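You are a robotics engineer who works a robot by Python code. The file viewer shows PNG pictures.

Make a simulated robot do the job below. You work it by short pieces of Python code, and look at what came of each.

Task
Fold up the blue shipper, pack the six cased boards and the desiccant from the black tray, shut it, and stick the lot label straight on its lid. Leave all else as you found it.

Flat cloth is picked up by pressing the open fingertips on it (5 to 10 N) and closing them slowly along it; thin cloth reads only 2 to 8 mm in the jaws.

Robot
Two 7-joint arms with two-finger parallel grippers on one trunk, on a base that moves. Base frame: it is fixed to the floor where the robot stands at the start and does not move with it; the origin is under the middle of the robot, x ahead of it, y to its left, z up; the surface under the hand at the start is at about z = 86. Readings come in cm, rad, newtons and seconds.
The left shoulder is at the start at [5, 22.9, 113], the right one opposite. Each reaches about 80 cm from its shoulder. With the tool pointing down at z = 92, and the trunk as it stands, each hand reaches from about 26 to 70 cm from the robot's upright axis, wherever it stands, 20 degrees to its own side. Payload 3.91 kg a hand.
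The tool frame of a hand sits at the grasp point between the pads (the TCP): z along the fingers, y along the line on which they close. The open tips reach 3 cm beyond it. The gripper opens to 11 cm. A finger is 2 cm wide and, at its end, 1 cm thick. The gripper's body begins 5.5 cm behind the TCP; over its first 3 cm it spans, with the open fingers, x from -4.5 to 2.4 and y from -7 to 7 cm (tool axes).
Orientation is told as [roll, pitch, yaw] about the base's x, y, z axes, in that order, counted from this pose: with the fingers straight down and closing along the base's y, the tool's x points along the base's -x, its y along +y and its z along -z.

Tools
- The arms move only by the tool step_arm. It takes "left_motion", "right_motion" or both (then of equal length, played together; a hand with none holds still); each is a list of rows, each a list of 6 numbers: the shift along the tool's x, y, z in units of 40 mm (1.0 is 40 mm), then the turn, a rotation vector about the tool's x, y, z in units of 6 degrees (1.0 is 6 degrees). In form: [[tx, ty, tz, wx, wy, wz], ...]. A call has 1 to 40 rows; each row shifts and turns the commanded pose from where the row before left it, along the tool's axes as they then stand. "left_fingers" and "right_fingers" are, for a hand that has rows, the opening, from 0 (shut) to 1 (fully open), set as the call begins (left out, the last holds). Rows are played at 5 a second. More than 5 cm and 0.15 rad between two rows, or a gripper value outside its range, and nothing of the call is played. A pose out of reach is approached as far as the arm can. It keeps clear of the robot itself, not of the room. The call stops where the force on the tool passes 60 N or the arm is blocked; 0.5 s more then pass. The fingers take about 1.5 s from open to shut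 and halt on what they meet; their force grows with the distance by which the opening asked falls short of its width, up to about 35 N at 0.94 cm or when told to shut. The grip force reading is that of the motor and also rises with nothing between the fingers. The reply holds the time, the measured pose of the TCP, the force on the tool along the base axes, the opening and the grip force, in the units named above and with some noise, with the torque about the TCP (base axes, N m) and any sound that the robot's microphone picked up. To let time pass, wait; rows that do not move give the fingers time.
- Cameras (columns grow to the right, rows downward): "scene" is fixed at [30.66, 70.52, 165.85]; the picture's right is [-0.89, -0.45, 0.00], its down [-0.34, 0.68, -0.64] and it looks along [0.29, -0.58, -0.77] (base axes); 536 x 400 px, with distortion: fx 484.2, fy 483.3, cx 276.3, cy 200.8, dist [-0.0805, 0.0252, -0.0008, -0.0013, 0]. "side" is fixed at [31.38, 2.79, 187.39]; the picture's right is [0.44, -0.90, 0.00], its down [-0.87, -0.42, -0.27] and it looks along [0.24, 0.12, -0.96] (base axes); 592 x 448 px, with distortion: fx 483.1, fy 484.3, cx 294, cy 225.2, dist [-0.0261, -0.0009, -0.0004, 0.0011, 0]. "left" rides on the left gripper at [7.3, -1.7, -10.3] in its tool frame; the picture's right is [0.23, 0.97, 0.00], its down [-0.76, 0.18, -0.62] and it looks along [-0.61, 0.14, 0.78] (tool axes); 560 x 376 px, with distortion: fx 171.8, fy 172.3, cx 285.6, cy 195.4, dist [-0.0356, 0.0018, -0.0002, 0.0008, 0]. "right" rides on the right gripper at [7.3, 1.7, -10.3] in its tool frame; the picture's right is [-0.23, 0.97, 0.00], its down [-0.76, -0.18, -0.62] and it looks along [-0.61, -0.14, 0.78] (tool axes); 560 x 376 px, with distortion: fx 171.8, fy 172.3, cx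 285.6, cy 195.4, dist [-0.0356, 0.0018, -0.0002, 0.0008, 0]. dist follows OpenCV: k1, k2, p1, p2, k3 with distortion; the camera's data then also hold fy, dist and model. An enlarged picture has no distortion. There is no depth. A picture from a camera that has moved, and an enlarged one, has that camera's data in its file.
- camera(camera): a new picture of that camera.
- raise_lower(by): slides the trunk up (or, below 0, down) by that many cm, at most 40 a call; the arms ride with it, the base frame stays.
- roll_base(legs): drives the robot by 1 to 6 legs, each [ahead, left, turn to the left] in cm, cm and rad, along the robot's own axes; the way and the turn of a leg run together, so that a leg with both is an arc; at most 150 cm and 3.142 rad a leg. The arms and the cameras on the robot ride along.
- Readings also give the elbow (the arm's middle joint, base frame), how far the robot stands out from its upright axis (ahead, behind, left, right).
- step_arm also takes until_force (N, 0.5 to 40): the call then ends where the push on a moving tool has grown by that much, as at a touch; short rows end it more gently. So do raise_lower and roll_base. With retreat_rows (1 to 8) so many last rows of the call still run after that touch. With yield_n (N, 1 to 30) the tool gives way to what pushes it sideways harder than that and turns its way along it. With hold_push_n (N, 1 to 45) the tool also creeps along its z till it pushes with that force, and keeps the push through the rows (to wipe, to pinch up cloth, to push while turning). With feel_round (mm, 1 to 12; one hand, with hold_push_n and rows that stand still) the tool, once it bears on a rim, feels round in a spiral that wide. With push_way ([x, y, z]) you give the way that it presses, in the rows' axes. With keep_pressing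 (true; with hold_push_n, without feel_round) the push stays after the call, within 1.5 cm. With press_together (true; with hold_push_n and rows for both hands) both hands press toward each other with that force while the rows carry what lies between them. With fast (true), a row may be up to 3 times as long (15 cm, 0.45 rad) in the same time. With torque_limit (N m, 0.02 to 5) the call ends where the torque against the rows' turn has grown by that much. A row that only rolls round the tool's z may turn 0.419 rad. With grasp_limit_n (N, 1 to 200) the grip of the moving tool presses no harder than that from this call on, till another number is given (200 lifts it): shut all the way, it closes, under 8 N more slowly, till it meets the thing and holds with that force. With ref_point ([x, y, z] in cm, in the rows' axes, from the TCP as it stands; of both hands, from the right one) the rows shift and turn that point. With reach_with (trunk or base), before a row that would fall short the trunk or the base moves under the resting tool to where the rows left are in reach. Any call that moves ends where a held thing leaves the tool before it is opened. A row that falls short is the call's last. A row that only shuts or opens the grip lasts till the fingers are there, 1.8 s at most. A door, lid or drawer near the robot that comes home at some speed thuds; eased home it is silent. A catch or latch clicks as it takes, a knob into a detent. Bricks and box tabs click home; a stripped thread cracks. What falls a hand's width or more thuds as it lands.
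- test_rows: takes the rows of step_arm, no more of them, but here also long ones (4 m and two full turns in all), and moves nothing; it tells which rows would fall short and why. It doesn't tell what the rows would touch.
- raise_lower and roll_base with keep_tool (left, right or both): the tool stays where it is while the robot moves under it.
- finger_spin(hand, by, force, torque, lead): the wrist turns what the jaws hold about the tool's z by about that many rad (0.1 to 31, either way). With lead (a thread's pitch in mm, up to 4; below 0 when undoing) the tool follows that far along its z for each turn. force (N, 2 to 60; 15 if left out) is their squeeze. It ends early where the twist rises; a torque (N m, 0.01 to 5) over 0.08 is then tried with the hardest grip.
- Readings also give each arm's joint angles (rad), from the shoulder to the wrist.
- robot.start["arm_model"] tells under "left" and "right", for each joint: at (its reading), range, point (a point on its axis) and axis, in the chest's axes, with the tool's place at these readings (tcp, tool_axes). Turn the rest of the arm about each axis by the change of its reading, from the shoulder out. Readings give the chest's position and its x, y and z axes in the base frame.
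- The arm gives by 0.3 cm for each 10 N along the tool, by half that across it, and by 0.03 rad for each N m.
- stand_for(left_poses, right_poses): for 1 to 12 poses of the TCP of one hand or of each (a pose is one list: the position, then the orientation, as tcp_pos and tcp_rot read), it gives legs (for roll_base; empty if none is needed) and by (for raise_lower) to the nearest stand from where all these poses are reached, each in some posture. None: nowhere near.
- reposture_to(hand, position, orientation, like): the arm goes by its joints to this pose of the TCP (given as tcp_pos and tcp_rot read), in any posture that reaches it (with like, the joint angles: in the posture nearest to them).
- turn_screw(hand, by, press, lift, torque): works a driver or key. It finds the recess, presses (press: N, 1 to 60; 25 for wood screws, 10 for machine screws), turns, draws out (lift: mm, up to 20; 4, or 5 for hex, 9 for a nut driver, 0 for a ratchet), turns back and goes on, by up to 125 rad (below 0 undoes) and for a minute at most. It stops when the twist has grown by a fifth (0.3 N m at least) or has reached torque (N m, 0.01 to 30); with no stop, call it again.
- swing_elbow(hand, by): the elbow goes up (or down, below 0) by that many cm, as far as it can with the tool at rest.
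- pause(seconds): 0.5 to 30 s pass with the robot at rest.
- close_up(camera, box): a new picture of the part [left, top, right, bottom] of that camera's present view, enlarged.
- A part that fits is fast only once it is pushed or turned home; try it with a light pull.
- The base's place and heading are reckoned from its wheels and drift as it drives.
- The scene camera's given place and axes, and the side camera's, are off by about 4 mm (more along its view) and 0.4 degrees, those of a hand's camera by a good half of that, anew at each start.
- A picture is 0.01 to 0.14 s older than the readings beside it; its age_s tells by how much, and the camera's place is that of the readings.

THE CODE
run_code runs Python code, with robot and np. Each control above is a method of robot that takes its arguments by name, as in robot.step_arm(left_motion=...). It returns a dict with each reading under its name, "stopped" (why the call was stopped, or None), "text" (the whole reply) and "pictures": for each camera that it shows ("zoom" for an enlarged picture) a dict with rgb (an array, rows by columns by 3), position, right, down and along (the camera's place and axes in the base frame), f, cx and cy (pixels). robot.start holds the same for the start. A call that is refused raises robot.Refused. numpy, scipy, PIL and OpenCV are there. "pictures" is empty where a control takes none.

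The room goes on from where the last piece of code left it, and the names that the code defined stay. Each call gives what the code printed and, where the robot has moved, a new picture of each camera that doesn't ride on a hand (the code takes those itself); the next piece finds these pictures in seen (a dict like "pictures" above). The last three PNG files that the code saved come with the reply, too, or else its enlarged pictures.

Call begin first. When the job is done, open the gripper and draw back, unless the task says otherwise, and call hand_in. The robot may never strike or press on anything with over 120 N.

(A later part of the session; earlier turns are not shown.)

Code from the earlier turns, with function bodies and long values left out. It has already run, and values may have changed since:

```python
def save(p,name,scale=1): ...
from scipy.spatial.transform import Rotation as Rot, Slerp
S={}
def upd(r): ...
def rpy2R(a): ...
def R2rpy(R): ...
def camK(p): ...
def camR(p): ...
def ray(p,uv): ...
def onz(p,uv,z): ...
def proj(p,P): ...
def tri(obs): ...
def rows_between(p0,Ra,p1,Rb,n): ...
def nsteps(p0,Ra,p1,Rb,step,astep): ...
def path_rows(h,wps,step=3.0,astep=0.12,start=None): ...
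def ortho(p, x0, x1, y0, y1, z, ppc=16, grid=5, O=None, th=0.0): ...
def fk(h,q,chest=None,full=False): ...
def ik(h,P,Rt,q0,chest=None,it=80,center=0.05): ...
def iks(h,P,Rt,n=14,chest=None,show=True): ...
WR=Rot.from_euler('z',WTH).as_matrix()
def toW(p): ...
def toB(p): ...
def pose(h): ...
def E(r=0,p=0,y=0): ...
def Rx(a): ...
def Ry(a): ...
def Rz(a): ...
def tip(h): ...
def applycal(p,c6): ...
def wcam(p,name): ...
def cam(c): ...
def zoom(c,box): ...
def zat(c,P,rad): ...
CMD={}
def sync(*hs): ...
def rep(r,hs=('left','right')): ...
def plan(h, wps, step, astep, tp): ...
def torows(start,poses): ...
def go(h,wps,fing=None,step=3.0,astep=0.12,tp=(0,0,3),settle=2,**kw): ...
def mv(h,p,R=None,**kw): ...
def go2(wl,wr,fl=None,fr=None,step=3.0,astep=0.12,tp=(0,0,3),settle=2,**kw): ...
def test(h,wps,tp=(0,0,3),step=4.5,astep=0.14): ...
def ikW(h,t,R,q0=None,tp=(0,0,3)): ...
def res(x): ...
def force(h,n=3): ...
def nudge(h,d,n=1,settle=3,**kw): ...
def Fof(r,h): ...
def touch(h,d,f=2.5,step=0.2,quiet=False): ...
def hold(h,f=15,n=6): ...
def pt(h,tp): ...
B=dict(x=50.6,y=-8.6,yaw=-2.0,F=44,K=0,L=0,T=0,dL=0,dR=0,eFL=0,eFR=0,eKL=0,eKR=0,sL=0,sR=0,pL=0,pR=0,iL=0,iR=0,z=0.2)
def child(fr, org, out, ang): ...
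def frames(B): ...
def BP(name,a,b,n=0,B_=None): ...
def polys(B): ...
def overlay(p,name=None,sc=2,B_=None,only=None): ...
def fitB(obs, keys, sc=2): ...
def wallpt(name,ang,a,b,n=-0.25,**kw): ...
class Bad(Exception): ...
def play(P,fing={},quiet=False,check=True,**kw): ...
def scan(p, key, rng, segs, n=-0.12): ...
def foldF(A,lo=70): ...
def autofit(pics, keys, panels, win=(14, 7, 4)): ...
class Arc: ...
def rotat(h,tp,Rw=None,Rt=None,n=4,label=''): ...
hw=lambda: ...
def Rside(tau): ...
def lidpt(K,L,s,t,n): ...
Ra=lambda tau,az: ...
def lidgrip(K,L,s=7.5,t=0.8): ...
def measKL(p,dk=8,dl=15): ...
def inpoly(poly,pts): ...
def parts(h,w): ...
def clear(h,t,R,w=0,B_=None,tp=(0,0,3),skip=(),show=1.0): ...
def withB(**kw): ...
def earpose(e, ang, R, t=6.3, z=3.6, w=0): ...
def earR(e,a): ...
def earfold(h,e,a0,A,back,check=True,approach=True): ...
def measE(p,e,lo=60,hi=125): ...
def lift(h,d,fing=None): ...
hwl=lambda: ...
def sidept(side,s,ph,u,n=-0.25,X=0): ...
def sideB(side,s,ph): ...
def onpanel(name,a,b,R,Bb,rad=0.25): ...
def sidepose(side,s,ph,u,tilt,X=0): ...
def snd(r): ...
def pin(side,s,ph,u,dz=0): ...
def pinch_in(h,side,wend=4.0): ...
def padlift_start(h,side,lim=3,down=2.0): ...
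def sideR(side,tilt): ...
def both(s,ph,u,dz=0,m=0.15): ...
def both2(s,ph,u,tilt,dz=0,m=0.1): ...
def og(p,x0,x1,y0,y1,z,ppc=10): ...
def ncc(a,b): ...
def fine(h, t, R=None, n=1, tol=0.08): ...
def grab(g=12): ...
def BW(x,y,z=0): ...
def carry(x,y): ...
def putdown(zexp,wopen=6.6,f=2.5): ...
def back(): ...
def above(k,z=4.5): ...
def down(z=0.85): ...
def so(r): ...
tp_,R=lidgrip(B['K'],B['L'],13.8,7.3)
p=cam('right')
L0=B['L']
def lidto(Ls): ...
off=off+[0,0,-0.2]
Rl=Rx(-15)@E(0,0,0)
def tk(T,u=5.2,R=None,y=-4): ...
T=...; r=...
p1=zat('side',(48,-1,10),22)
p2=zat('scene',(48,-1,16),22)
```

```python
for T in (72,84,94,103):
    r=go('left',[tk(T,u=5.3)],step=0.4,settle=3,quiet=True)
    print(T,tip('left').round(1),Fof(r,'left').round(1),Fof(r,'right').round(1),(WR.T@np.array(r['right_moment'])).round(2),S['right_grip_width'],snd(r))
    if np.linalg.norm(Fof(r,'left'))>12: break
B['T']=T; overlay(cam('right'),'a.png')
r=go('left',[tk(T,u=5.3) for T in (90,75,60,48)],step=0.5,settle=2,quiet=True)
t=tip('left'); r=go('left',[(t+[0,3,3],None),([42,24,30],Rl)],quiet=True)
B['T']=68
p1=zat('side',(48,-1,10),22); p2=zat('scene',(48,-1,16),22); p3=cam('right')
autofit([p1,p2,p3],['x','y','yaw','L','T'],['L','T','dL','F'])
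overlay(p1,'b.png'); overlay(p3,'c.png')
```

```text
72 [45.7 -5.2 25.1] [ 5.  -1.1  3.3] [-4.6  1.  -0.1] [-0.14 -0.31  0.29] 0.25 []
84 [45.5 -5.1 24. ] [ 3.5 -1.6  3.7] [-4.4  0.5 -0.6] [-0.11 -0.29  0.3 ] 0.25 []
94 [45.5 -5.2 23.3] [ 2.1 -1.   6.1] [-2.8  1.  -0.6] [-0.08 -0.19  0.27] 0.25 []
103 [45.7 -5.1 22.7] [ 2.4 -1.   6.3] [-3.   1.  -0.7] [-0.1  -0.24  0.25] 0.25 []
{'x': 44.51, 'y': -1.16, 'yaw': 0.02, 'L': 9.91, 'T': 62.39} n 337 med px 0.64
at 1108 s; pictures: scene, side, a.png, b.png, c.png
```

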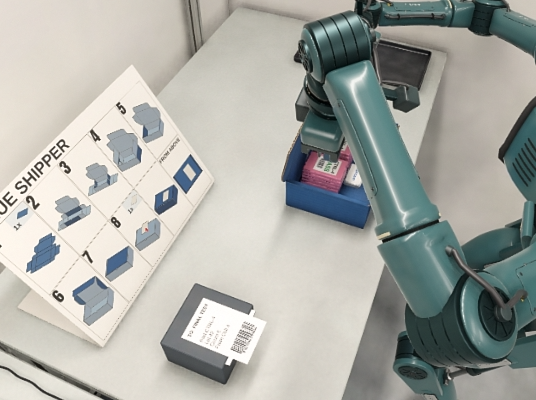

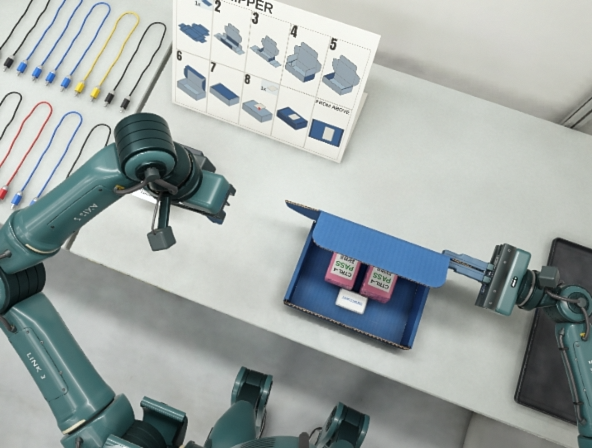

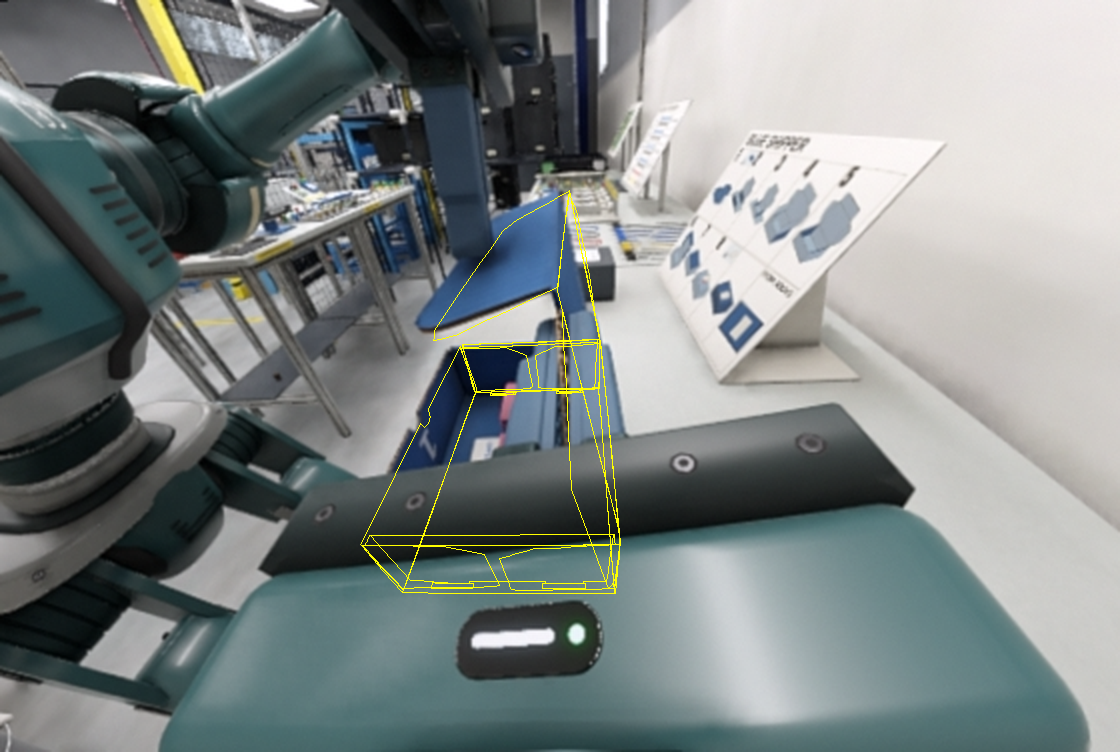

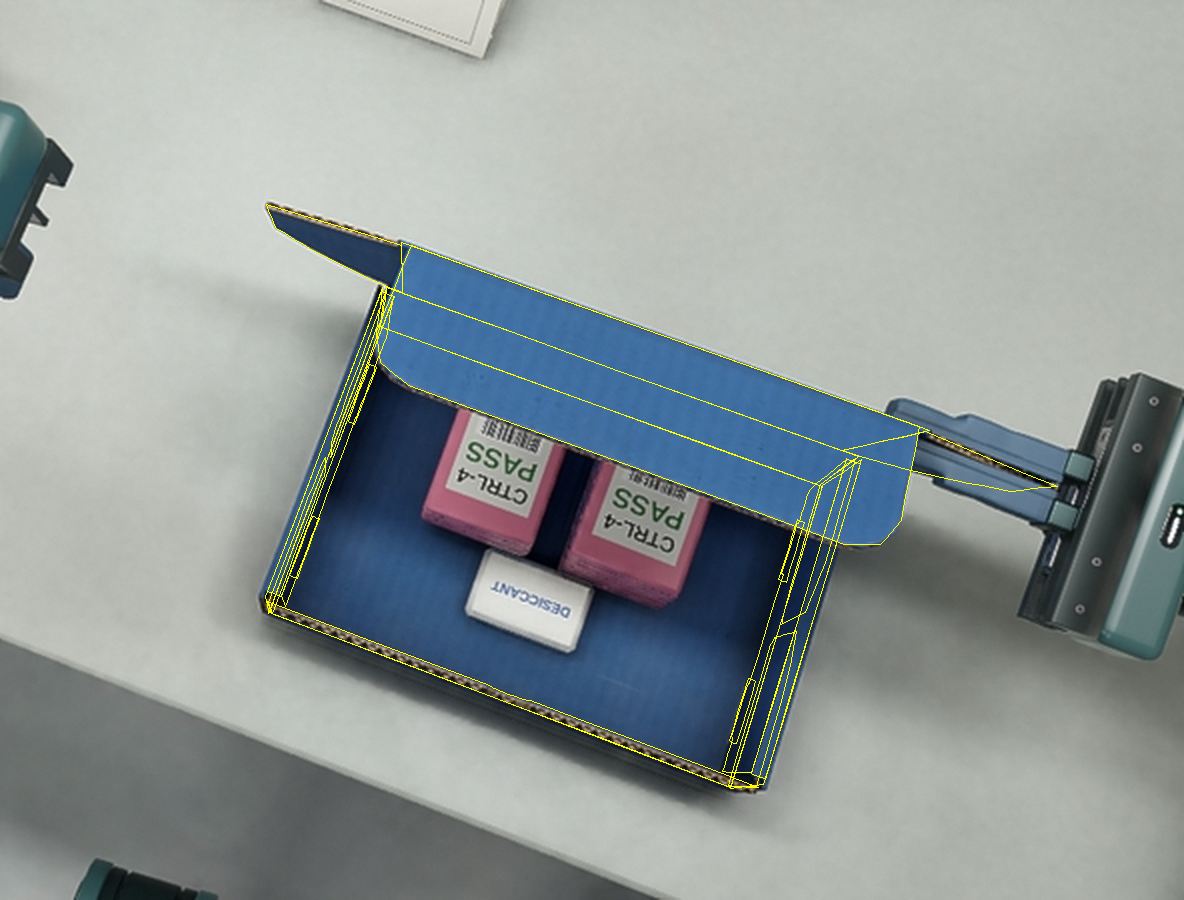

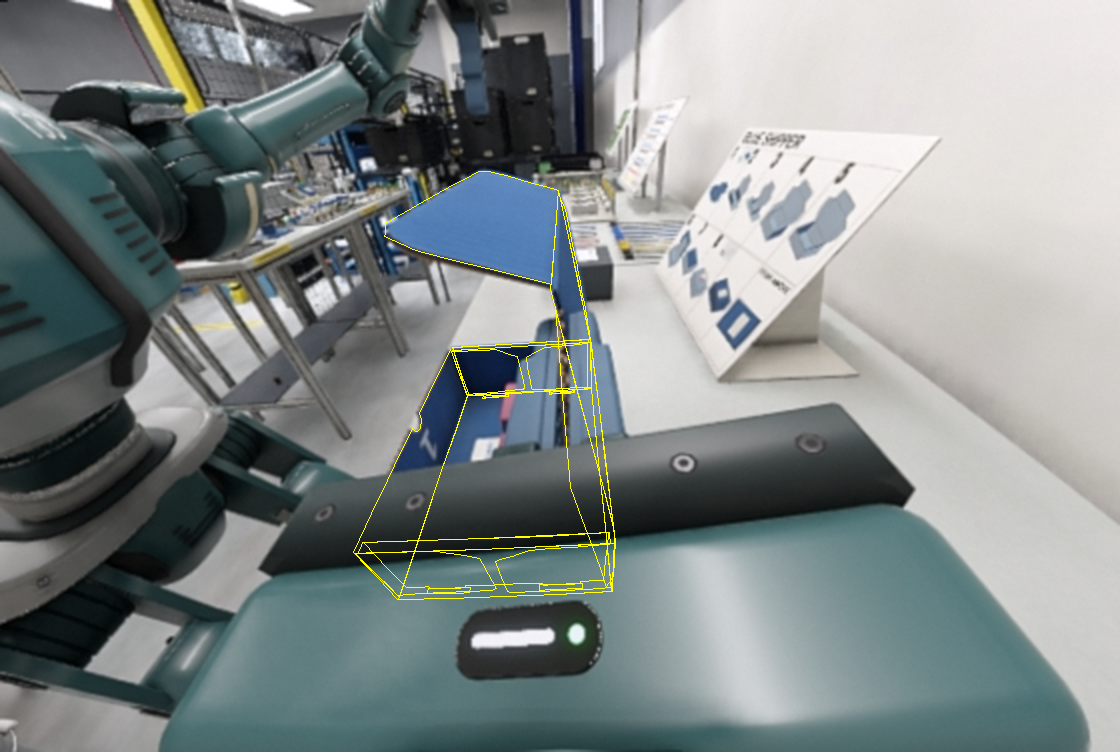

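```python
def flapgrip(side,th,dl=50,a0=2.8,b0=10.0,out=0,B_=None):
    b=dict(B_ or B); b['d'+side]=th; o,D,H,N=frames(b)['d'+side]; c,s=np.cos(np.radians(dl)),np.sin(np.radians(dl))
    z=-(H*c+D*s); x=H*s-D*c; R=np.column_stack([x,np.cross(z,x),z])
    return o+D*a0+H*b0-0.125*N-z*out,R
for bx in (44.5,49):
  for Lv in (0,):
    print('--- box x',bx,'L',Lv)
    for h,side in (('left','L'),('right','R')):
        q=None
        for th,out in ((0,5.5),(0,0),(35,0),(70,0),(100,0),(62,6)):
            b=withB(x=bx,L=Lv,**{'d'+side:th}); t,R=flapgrip(side,th,out=out,B_=b); q=ikW(h,t,R,q); print('     ',clear(h,t,R,0.25,b,skip=('d'+side,),show=1.5))
```

```text
--- box x 44.5 L 0
left [53.3 17.5 21.1] q [ 1.64  0.85 -1.41  1.31 -0.8   1.39 -1.1 ] err 0.00 margin 0.62 elbow [26. 45. 29.]
      []
left [53.3 13.3 17.6] q [ 1.53  0.8  -1.36  1.38 -0.88  1.29 -1.05] err 0.00 margin 0.72 elbow [27. 44. 27.]
      []
left [51.6 12.9 17.6] q [ 1.49  1.02 -1.31  1.93 -1.48  0.9  -0.07] err 0.00 margin 0.59 elbow [22. 48. 26.]
      []
left [50.6 11.6 17.6] q [ 1.65  0.88 -1.48  2.2  -2.17  1.2   1.09] err 0.00 margin 0.31 elbow [26. 46. 29.]
      []
left [50.4 10.1 17.6] q [ 2.01  0.5  -1.85  2.1  -2.12  1.5   1.82] err 0.00 margin 0.41 elbow [30. 36. 39.]
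      []
left [46.7 14.1 21.6] q [ 1.72  1.06 -1.39  2.29 -1.92  1.13  0.85] err 0.00 margin 0.22 elbow [21. 49. 30.]
      []
right [ 53.3 -19.8  21.1] q [ 1.64  0.91 -1.41  1.28 -0.79  1.44 -1.14] err 0.00 margin 0.57 elbow [ 26. -46.  29.]
      []
right [ 53.3 -15.6  17.6] q [ 1.53  0.87 -1.36  1.37 -0.86  1.32 -1.09] err 0.00 margin 0.68 elbow [ 27. -45.  27.]
      []
right [ 51.7 -15.2  17.6] q [ 1.47  1.1  -1.29  1.93 -1.41  0.91 -0.16] err 0.00 margin 0.59 elbow [ 21. -49.  26.]
      []
right [ 50.6 -13.9  17.6] q [ 1.6   0.98 -1.42  2.23 -2.15  1.18  1.01] err 0.00 margin 0.29 elbow [ 24. -47.  28.]
      []
right [ 50.4 -12.4  17.6] q [ 1.99  0.61 -1.83  2.16 -2.15  1.51  1.77] err 0.00 margin 0.35 elbow [ 30. -39.  37.]
      []
right [ 46.8 -16.4  21.6] q [ 1.69  1.17 -1.36  2.3  -1.87  1.11  0.76] err 0.00 margin 0.21 elbow [ 19. -50.  29.]
      []
--- box x 49 L 0
left [57.8 17.5 21.1] q [ 1.66  0.7  -1.45  1.02 -0.78  1.47 -1.21] err 0.00 margin 0.54 elbow [29. 42. 30.]
      []
left [57.8 13.3 17.6] q [ 1.56  0.66 -1.39  1.1  -0.85  1.36 -1.16] err 0.00 margin 0.65 elbow [30. 41. 27.]
      []
left [56.1 12.9 17.6] q [ 1.51  0.91 -1.33  1.73 -1.42  0.91 -0.19] err 0.00 margin 0.78 elbow [25. 47. 26.]
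      []
left [55.1 11.6 17.6] q [ 1.65  0.82 -1.49  2.03 -2.15  1.12  0.99] err 0.00 margin 0.49 elbow [27. 45. 29.]
      []
left [54.9 10.1 17.6] q [ 1.95  0.48 -1.84  1.94 -2.15  1.44  1.7 ] err 0.00 margin 0.57 elbow [31. 36. 37.]
      []
left [51.2 14.1 21.6] q [ 1.7   0.99 -1.41  2.13 -1.91  1.09  0.75] err 0.00 margin 0.39 elbow [23. 48. 30.]
      []
right [ 57.8 -19.8  21.1] q [ 1.66  0.75 -1.45  0.99 -0.77  1.51 -1.25] err 0.00 margin 0.49 elbow [ 29. -42.  30.]
      []
right [ 57.8 -15.6  17.6] q [ 1.57  0.72 -1.4   1.1  -0.83  1.4  -1.2 ] err 0.00 margin 0.61 elbow [ 30. -42.  27.]
      []
right [ 56.2 -15.2  17.6] q [ 1.49  0.99 -1.31  1.73 -1.37  0.93 -0.26] err 0.00 margin 0.78 elbow [ 24. -47.  26.]
      []
right [ 55.1 -13.9  17.6] q [ 1.61  0.92 -1.45  2.05 -2.13  1.11  0.92] err 0.00 margin 0.46 elbow [ 26. -46.  28.]
      []
right [ 54.9 -12.4  17.6] q [ 1.93  0.59 -1.81  2.   -2.18  1.44  1.66] err 0.00 margin 0.52 elbow [ 30. -38.  36.]
      []
right [ 51.3 -16.4  21.6] q [ 1.68  1.09 -1.38  2.14 -1.87  1.07  0.67] err 0.00 margin 0.38 elbow [ 21. -49.  29.]
      []
at 1108 s; pictures: none, as the robot has not moved
```

```python
tcur=CMD['right'][0]+3*CMD['right'][1][:,2]; Rcur=CMD['right'][1]
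hp=BP('L',0,0); ax=Rz(-0.7)[:,1]
def rotl(dL): 
    Q=Rot.from_rotvec(-ax*np.radians(dL)).as_matrix(); return hp+Q@(tcur-hp),Q@Rcur
print(rotl(10)[0],tcur)
for d in (6,12,17):
    r=go('right',[rotl(d)],step=0.5,astep=0.04,settle=3,quiet=True); print(d,Fof(r,'right').round(1),(WR.T@np.array(r['right_moment'])).round(2))
r=go('right',[rotl(d) for d in (10,2,-4)],step=0.5,astep=0.04,settle=3,quiet=True); print(Fof(r,'right').round(1),(WR.T@np.array(r['right_moment'])).round(2))
r=nudge('right',[3.7,0,0.1],12); print(Fof(r,'right').round(1),(WR.T@np.array(r['right_moment'])).round(2))
r=nudge('right',[-0.2,0,0],2)
r=go('right',[(None,None,1)],fing=0.35,settle=6,quiet=True)
B.update(x=48,L=2)
t=tip('right'); r=go('right',[(t+[0,-9,0],None)],step=1.5,quiet=True)
p1=zat('side',(51,-1,10),22); p2=zat('scene',(51,-1,16),22); p3=cam('right')
autofit([p1,p2,p3],['x','y','yaw','L','T','dL','dR'],['L','T','dL','dR','F'],win=(20,12,7,4))
overlay(p1,'a.png'); overlay(p2,'b.png'); overlay(p3,'c.png')
```

```text
[ 48.70510399 -11.4320524   20.52744953] [ 51.0131278  -11.46025163  21.05309817]
6 [-0.2  0.   2.9] [-0.28  0.11  0.06]
12 [-0.1 -0.4  0.7] [-0.1   0.3   0.21]
17 [-1.1  0.   0.8] [0.24 0.26 0.25]
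[ 0.1 -1.4  2.6] [-0.31 -0.    0.03]
[-0.9  0.1  0.3] [-0.27  0.08  0.03]
{'x': 48.49, 'y': -0.98, 'yaw': -1.38, 'L': 6.46, 'T': 62.05, 'dL': 1.17, 'dR': -1.01} n 470 med px 0.53
at 1123 s; pictures: scene, side, a.png, b.png, c.png
```

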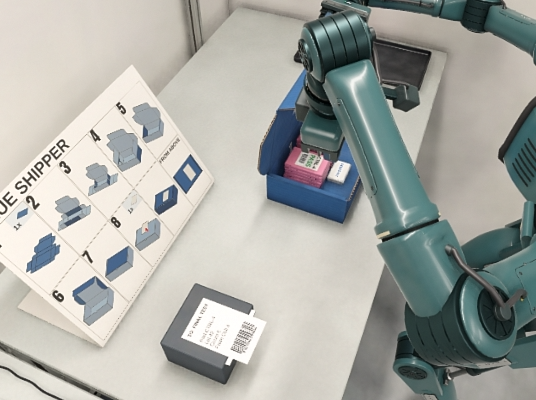

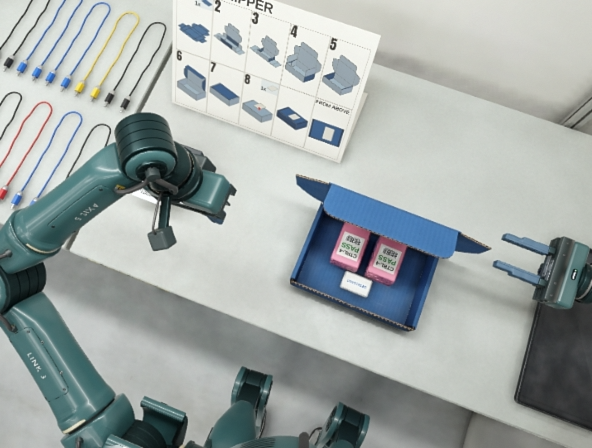

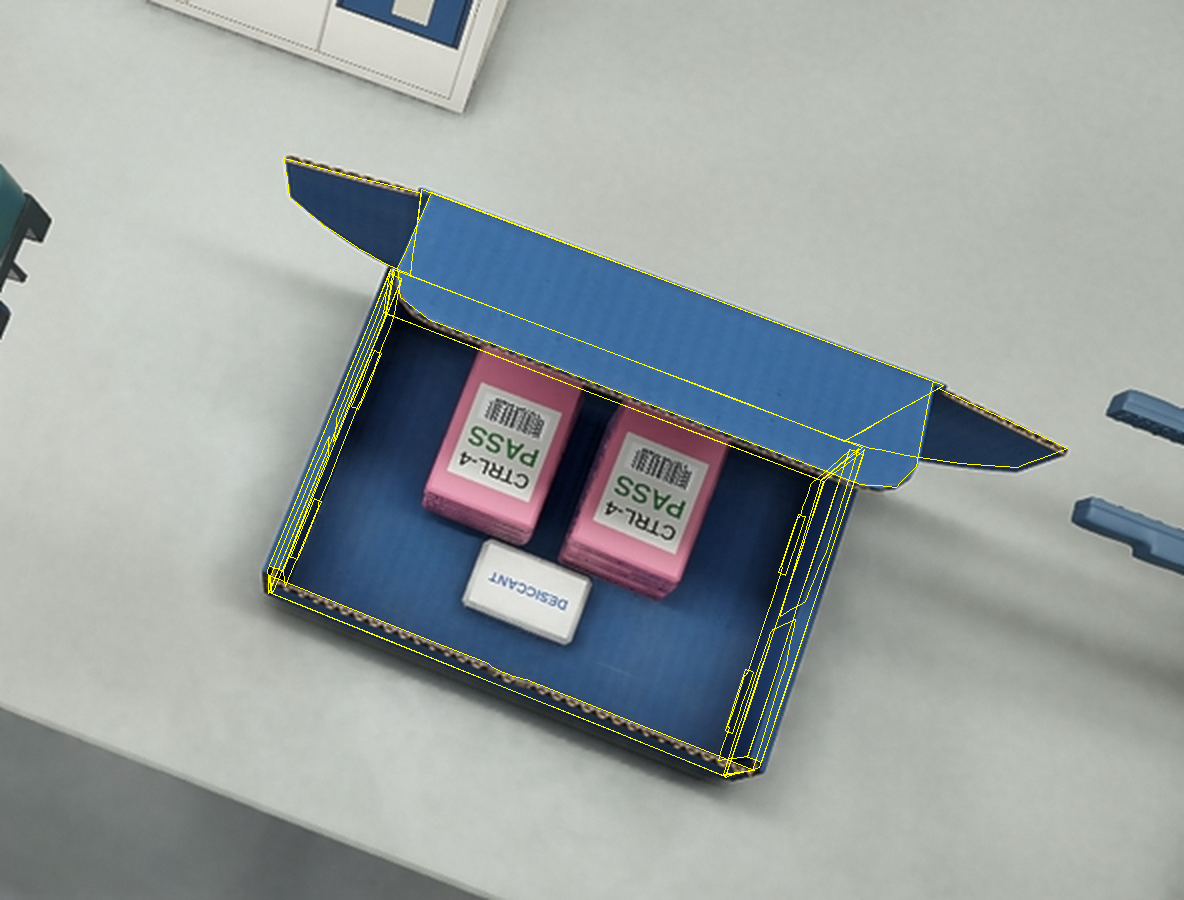

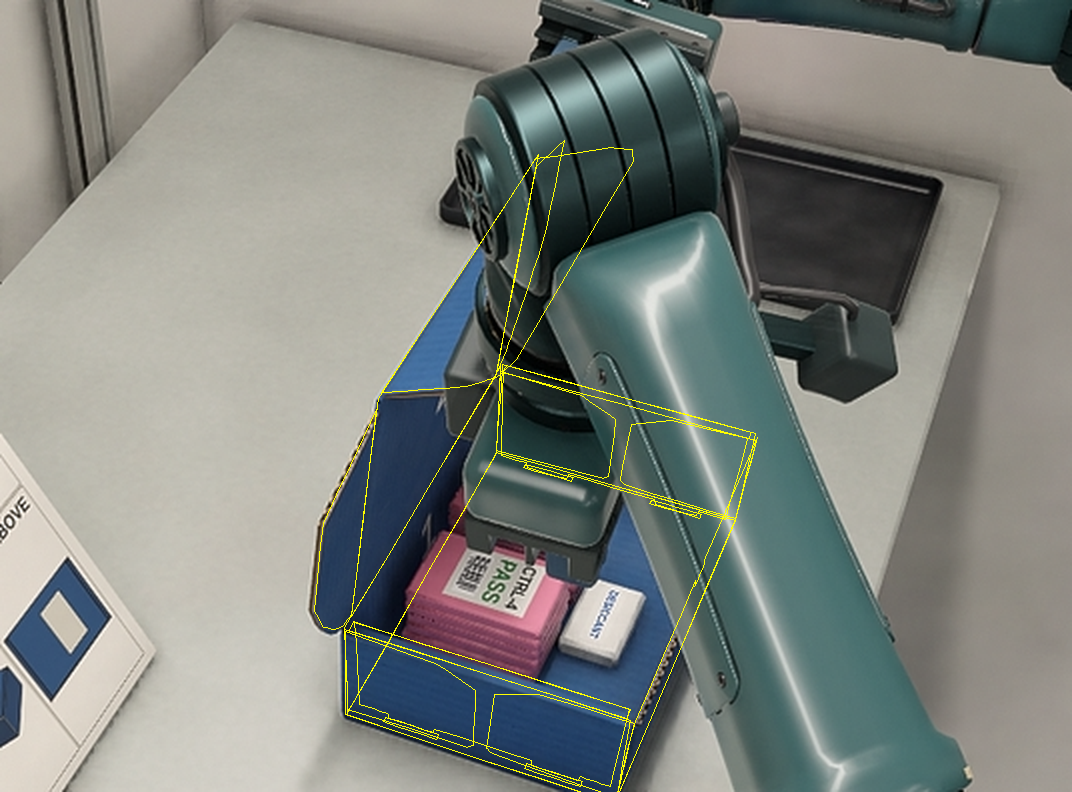

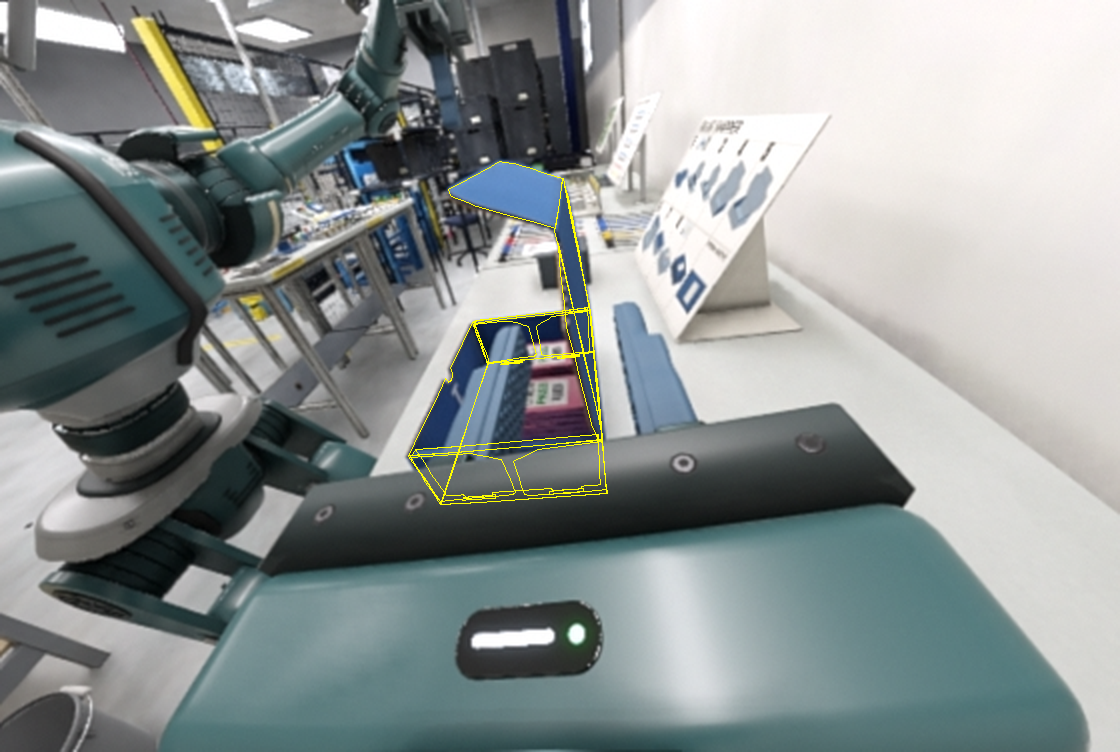

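```python
for dl in (50,40):
  for h,side in (('right','R'),):
    q=None
    for th,Lv,out in ((0,6,0),(50,0,0),(95,0,0),(95,20,0),(93,32,0),(93,40,0),(93,40,5)):
        b=withB(L=Lv,**{'d'+side:th}); t,R=flapgrip(side,th,dl=dl,a0=3.3,b0=10.3,out=out,B_=b); print(dl,th,Lv,end=' '); q=ikW(h,t,R,q); print('     ',(t-25*R[:,2]).round(0),clear(h,t,R,0.25 if out==0 else 2,b,skip=('d'+side,),show=1.5))
```

```text
50 0 6 right [ 55.8 -16.1  17.9] q [ 1.53  0.85 -1.35  1.33 -0.9   1.27 -1.16] err 0.00 margin 0.74 elbow [ 27. -45.  27.]
      [ 54. -35.  34.] []
50 50 0 right [ 54.4 -15.   17.9] q [ 1.53  1.04 -1.36  1.98 -1.77  0.92  0.35] err 0.00 margin 0.54 elbow [ 23. -48.  27.]
      [ 40. -27.  34.] []
50 95 0 right [ 53.6 -12.6  18. ] q [ 1.92  0.64 -1.78  2.07 -2.19  1.43  1.62] err 0.00 margin 0.45 elbow [ 30. -40.  36.]
      [ 35. -10.  34.] []
50 95 20 right [ 50.2 -12.5  16.3] q [ 1.89  0.6  -2.01  2.33 -2.7   1.61  2.01] err 0.00 margin 0.16 elbow [ 31. -39.  35.]
      [ 27. -10.  25.] []
50 93 32 right [ 48.6 -12.6  14.7] q [ 2.06  0.33 -2.43  2.38 -2.86  1.73  2.46] err 1.05 margin 0.00 elbow [ 32. -31.  40.]
      [ 24. -11.  19.] []
50 93 40 right [ 47.6 -12.6  13.5] q [ 2.05  0.09 -2.57  2.35 -2.86  1.9   2.73] err 1.65 margin 0.00 elbow [ 33. -24.  40.]
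      [ 23. -11.  14.] []
50 93 40 right [ 42.7 -12.2  13.6] q [ 2.02 -0.01 -2.57  2.48 -2.78  2.01  2.84] err 4.08 margin 0.00 elbow [ 34. -21.  39.]
      [ 18. -11.  14.] []
40 0 6 right [ 55.8 -16.1  17.9] q [ 1.63  0.81 -1.42  1.35 -1.03  1.32 -1.05] err 0.00 margin 0.69 elbow [ 28. -44.  29.]
      [ 54. -32.  37.] []
40 50 0 right [ 54.4 -15.   17.9] q [ 1.64  0.94 -1.41  1.87 -1.65  1.11  0.31] err 0.00 margin 0.64 elbow [ 25. -47.  29.]
      [ 42. -25.  37.] []
40 95 0 right [ 53.6 -12.6  18. ] q [ 1.94  0.63 -1.74  1.95 -1.96  1.42  1.48] err 0.00 margin 0.57 elbow [ 30. -39.  36.]
      [ 38. -11.  37.] [(0.9, 'body', 'T')]
40 95 20 right [ 50.2 -12.5  16.3] q [ 1.88  0.66 -1.87  2.28 -2.47  1.53  1.86] err 0.00 margin 0.23 elbow [ 30. -40.  35.]
      [ 29. -11.  29.] [(0.9, 'body', 'T')]
40 93 32 right [ 48.6 -12.6  14.7] q [ 1.86  0.6  -2.08  2.39 -2.82  1.65  2.06] err 0.00 margin 0.04 elbow [ 31. -39.  34.]
      [ 25. -11.  23.] [(1.1, 'body', 'T')]
40 93 40 right [ 47.6 -12.6  13.5] q [ 2.03  0.33 -2.43  2.4  -2.86  1.74  2.47] err 1.05 margin 0.00 elbow [ 32. -31.  39.]
      [ 23. -11.  18.] [(1.1, 'body', 'T')]
40 93 40 right [ 42.7 -12.3  14.5] q [ 2.01  0.29 -2.36  2.51 -2.82  1.93  2.5 ] err 1.94 margin 0.00 elbow [ 33. -30.  39.]
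      [ 18. -11.  19.] []
at 1123 s; pictures: none, as the robot has not moved
```

```python
FG=lambda side,th,out=0,L=None: flapgrip(side,th,dl=50,a0=2.9,b0=10.0,out=out,B_=withB(L=B['L'] if L is None else L))
r=go('right',[FG('R',B['dR'],7.0)],fing=0.25,settle=3); fine('right',FG('R',B['dR'],7.0)[0])
r=go('left',[([48,24,28],Rx(-25)@E(0,0,45)),FG('L',B['dL'],9),FG('L',B['dL'],7.0)],fing=0.25,settle=3); fine('left',FG('L',B['dL'],7.0)[0])
overlay(cam('left'),'a.png'); overlay(cam('right'),'b.png')
```

```text
right tip [ 55.42 -21.19  22.08] rpy [  8.1  49.5 -84.5] F [-0.1 -0.5 -0.3] M [-0.01  0.01  0.01] w 2.76 g 0.1 elb [ 26. -46.  30.]
left tip [56.11 18.7  22.08] rpy [-8.8 49.5 83.2] F [ 0.2 -0.2 -0.3] M [ 0.03  0.03 -0.01] w 2.8 g 0.0 elb [27. 45. 31.]
at 1130 s; pictures: scene, side, a.png, b.png
```

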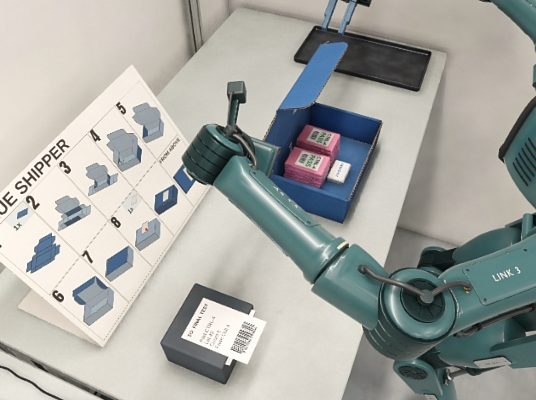

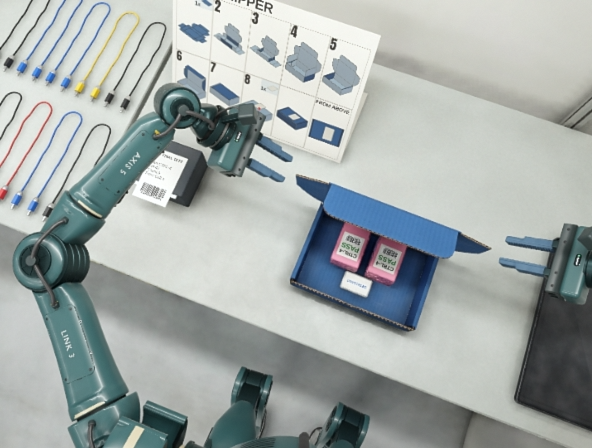

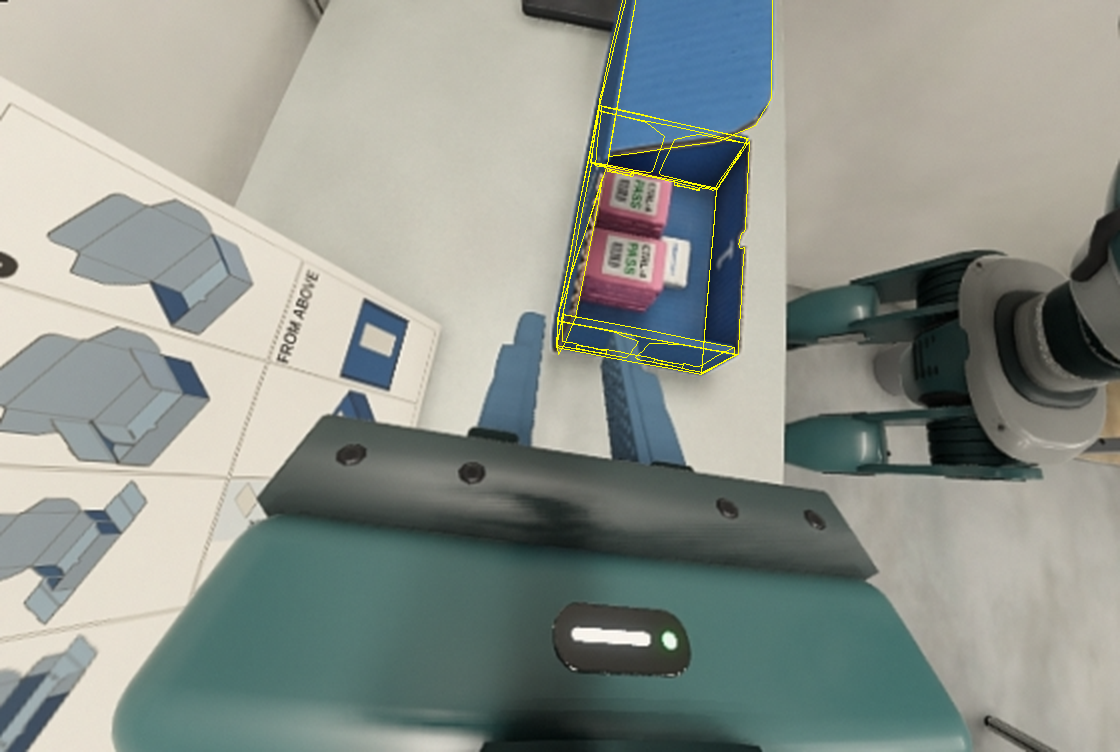

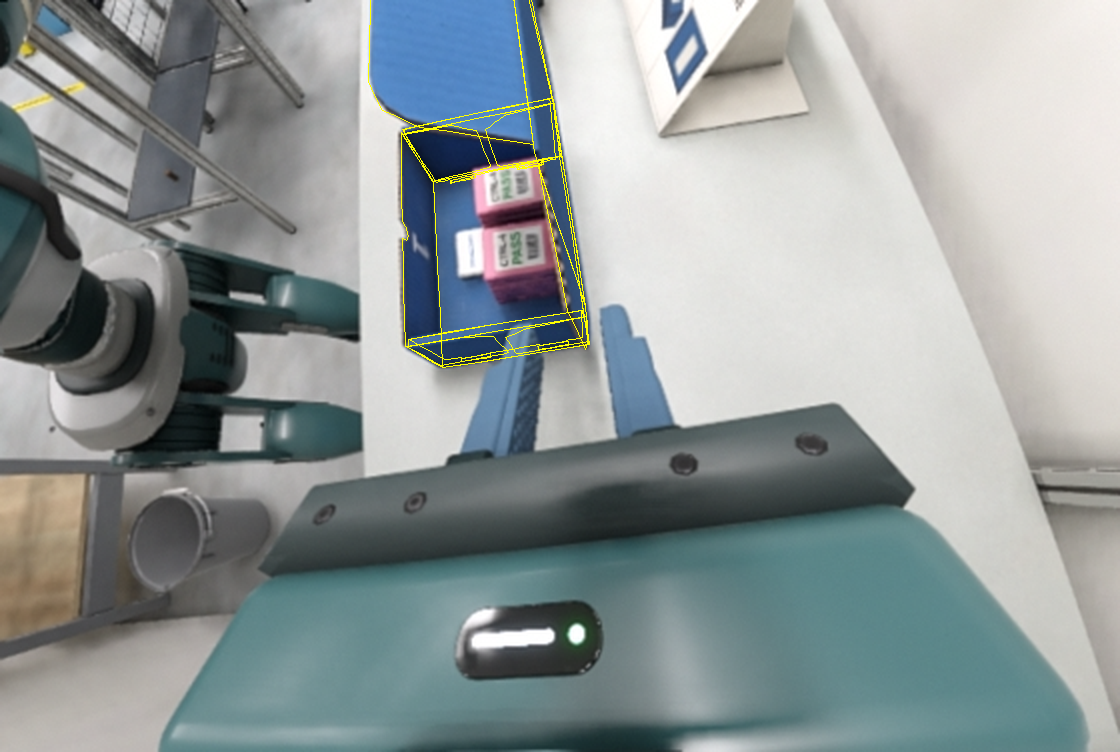

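```python
def M(r,h): return (WR.T@np.array(r[h+'_moment'])).round(2)
def st(r,tag=''): print(tag,'L',Fof(r,'left').round(1),M(r,'left'),S['left_grip_width'],'| R',Fof(r,'right').round(1),M(r,'right'),S['right_grip_width'],snd(r))
r=go2([FG('L',B['dL'])],[FG('R',B['dR'])],step=0.7,settle=3,quiet=True,until_force=3); st(r,r['stopped'])
fine('left',FG('L',B['dL'])[0]); fine('right',FG('R',B['dR'])[0])
r=go2([(None,None,1)],[(None,None,1)],fl=0,fr=0,settle=7,quiet=True); st(r,'grip')
for th,L in ((10,4),(22,2),(35,1),(50,1)):
    r=go2([FG('L',th,L=L)+(4,)],[FG('R',th,L=L)+(4,)],settle=3,quiet=True); st(r,th)
    if max(np.linalg.norm(Fof(r,h)) for h in('left','right'))>15: break
B.update(L=L,dL=th,dR=th)
p1=zat('side',(51,-1,12),22); overlay(p1,'a.png'); overlay(cam('right'),'b.png')
```

```text
None L [ 0.   0.  -0.3] [0.04 0.04 0.02] 2.8 | R [-0.3  0.2  0.1] [-0.01  0.02  0.01] 2.76 []
grip L [ 0.1 -0.1  0.1] [-0.01  0.06  0.  ] 0.21 | R [ 0.1 -0.1  0.2] [-0.   -0.14  0.02] 0.21 []
10 L [ 0.  -0.  -2.2] [ 0.08  0.08 -0.04] 0.21 | R [-0.2 -0.2  0. ] [ 0.04 -0.09  0.07] 0.21 []
22 L [-0.  -0.5 -2.3] [ 0.08  0.07 -0.14] 0.21 | R [-0.   0.2  0.1] [-0.15 -0.06  0.11] 0.21 []
35 L [ 0.6 -0.7 -2.4] [ 0.02  0.14 -0.1 ] 0.21 | R [-0.   0.8  0.5] [ 0.15 -0.14  0.17] 0.21 []
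50 L [-0.1 -1.4 -2.2] [-0.03  0.19 -0.15] 0.21 | R [ 0.2  1.7 -0.1] [ 0.11 -0.11  0.15] 0.21 []
at 1143 s; pictures: scene, side, a.png, b.png
```

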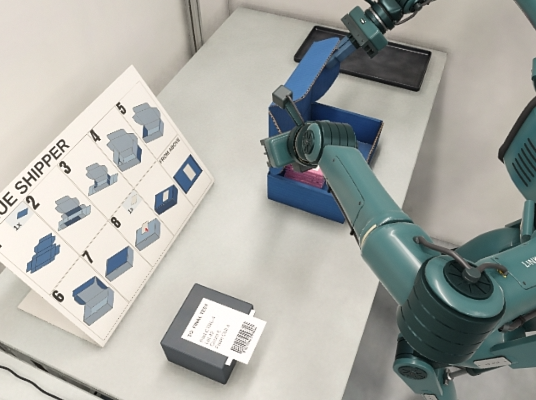

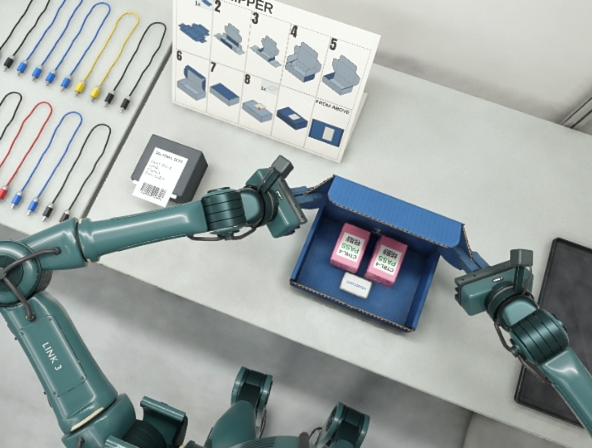

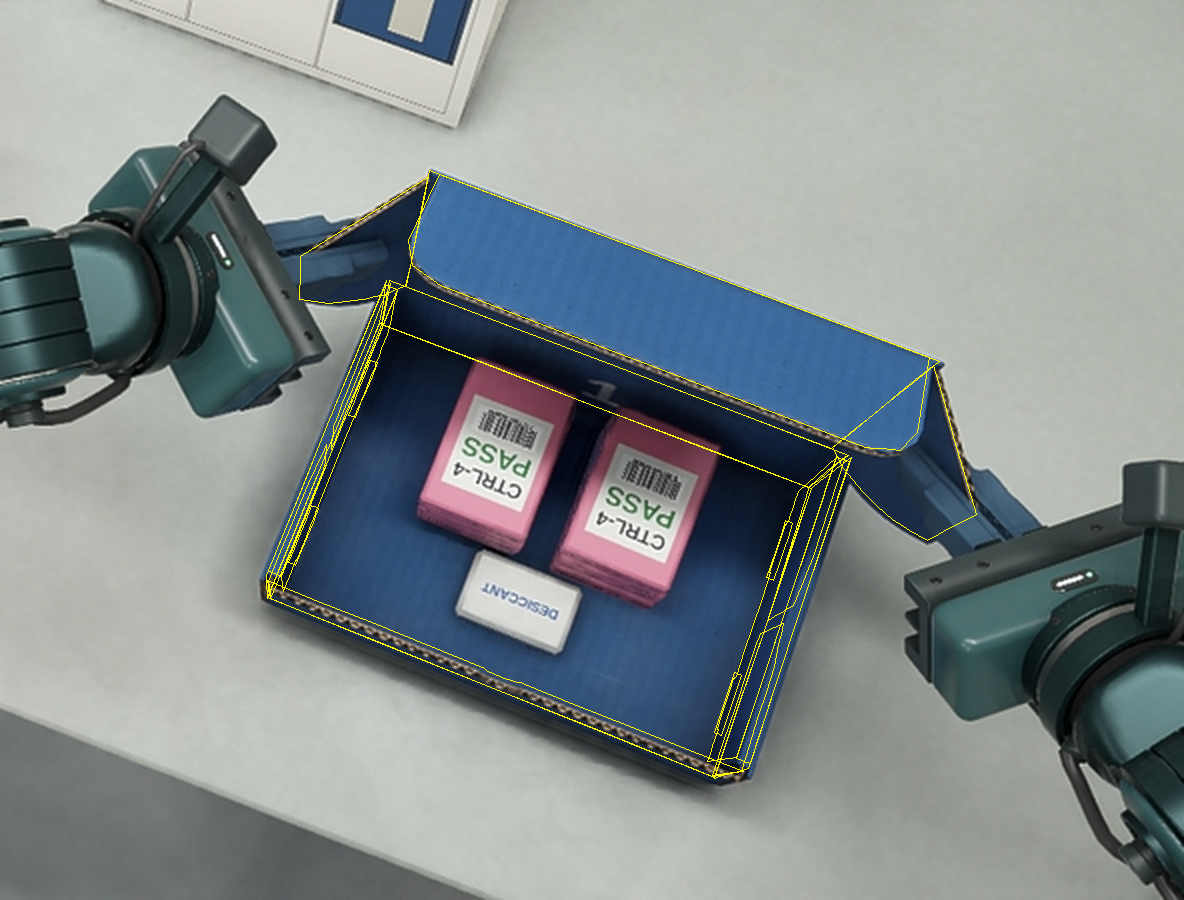

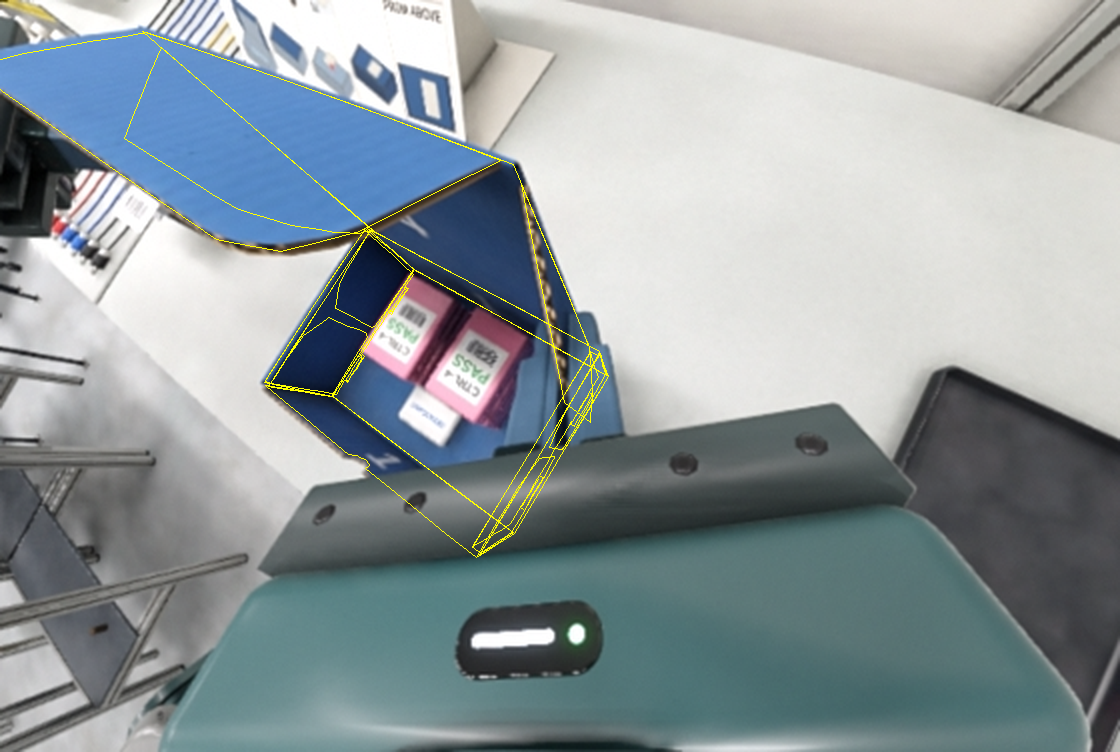

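```python
for th,L in ((62,1),(74,1),(85,1),(96,1)):
    r=go2([FG('L',th,L=L)+(4,)],[FG('R',th,L=L)+(4,)],settle=3,quiet=True); st(r,th)
    if max(np.linalg.norm(Fof(r,h)) for h in('left','right'))>15: break
B.update(L=L,dL=th,dR=th)
p1=zat('side',(51,-1,12),22); overlay(p1,'a.png'); overlay(cam('right'),'b.png'); overlay(cam('left'),'c.png')
for Lv in (15,20,24,28):
    a=plan('left',[FG('L',94,L=Lv)],1,0.04,(0,0,3)); b=plan('right',[FG('R',94,L=Lv)],1,0.04,(0,0,3)); n=min(len(a),len(b))
    a=plan('left',[FG('L',94,L=Lv)+(12,)],1,0.04,(0,0,3)); b=plan('right',[FG('R',94,L=Lv)+(12,)],1,0.04,(0,0,3))
    print(Lv,robot.test_rows(left_motion=torows(CMD['left'],a),right_motion=torows(CMD['right'],b))['text'][:300])
```

```text
62 L [-0.1 -1.9 -2.1] [-0.03  0.14 -0.26] 0.21 | R [0.5 1.7 0.2] [ 0.1  -0.16  0.17] 0.21 []
74 L [ 0.1 -1.7 -1.2] [-0.04  0.13 -0.17] 0.21 | R [ 0.4  1.8 -1. ] [ 0.01 -0.06  0.2 ] 0.21 []
85 L [-0.2 -1.7 -1.8] [-0.08  0.15 -0.2 ] 0.21 | R [ 0.5  1.5 -0.1] [ 0.01 -0.11  0.14] 0.21 []
96 L [-0.1 -0.3 -1.3] [-0.06  0.24 -0.13] 0.21 | R [-0.2  0.8 -0.1] [ 0.02 -0.21  0.17] 0.21 []
15 every row is in reach
20 every row is in reach
24 every row is in reach
28 every row is in reach
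at 1150 s; pictures: scene, side, a.png, b.png, c.png
```

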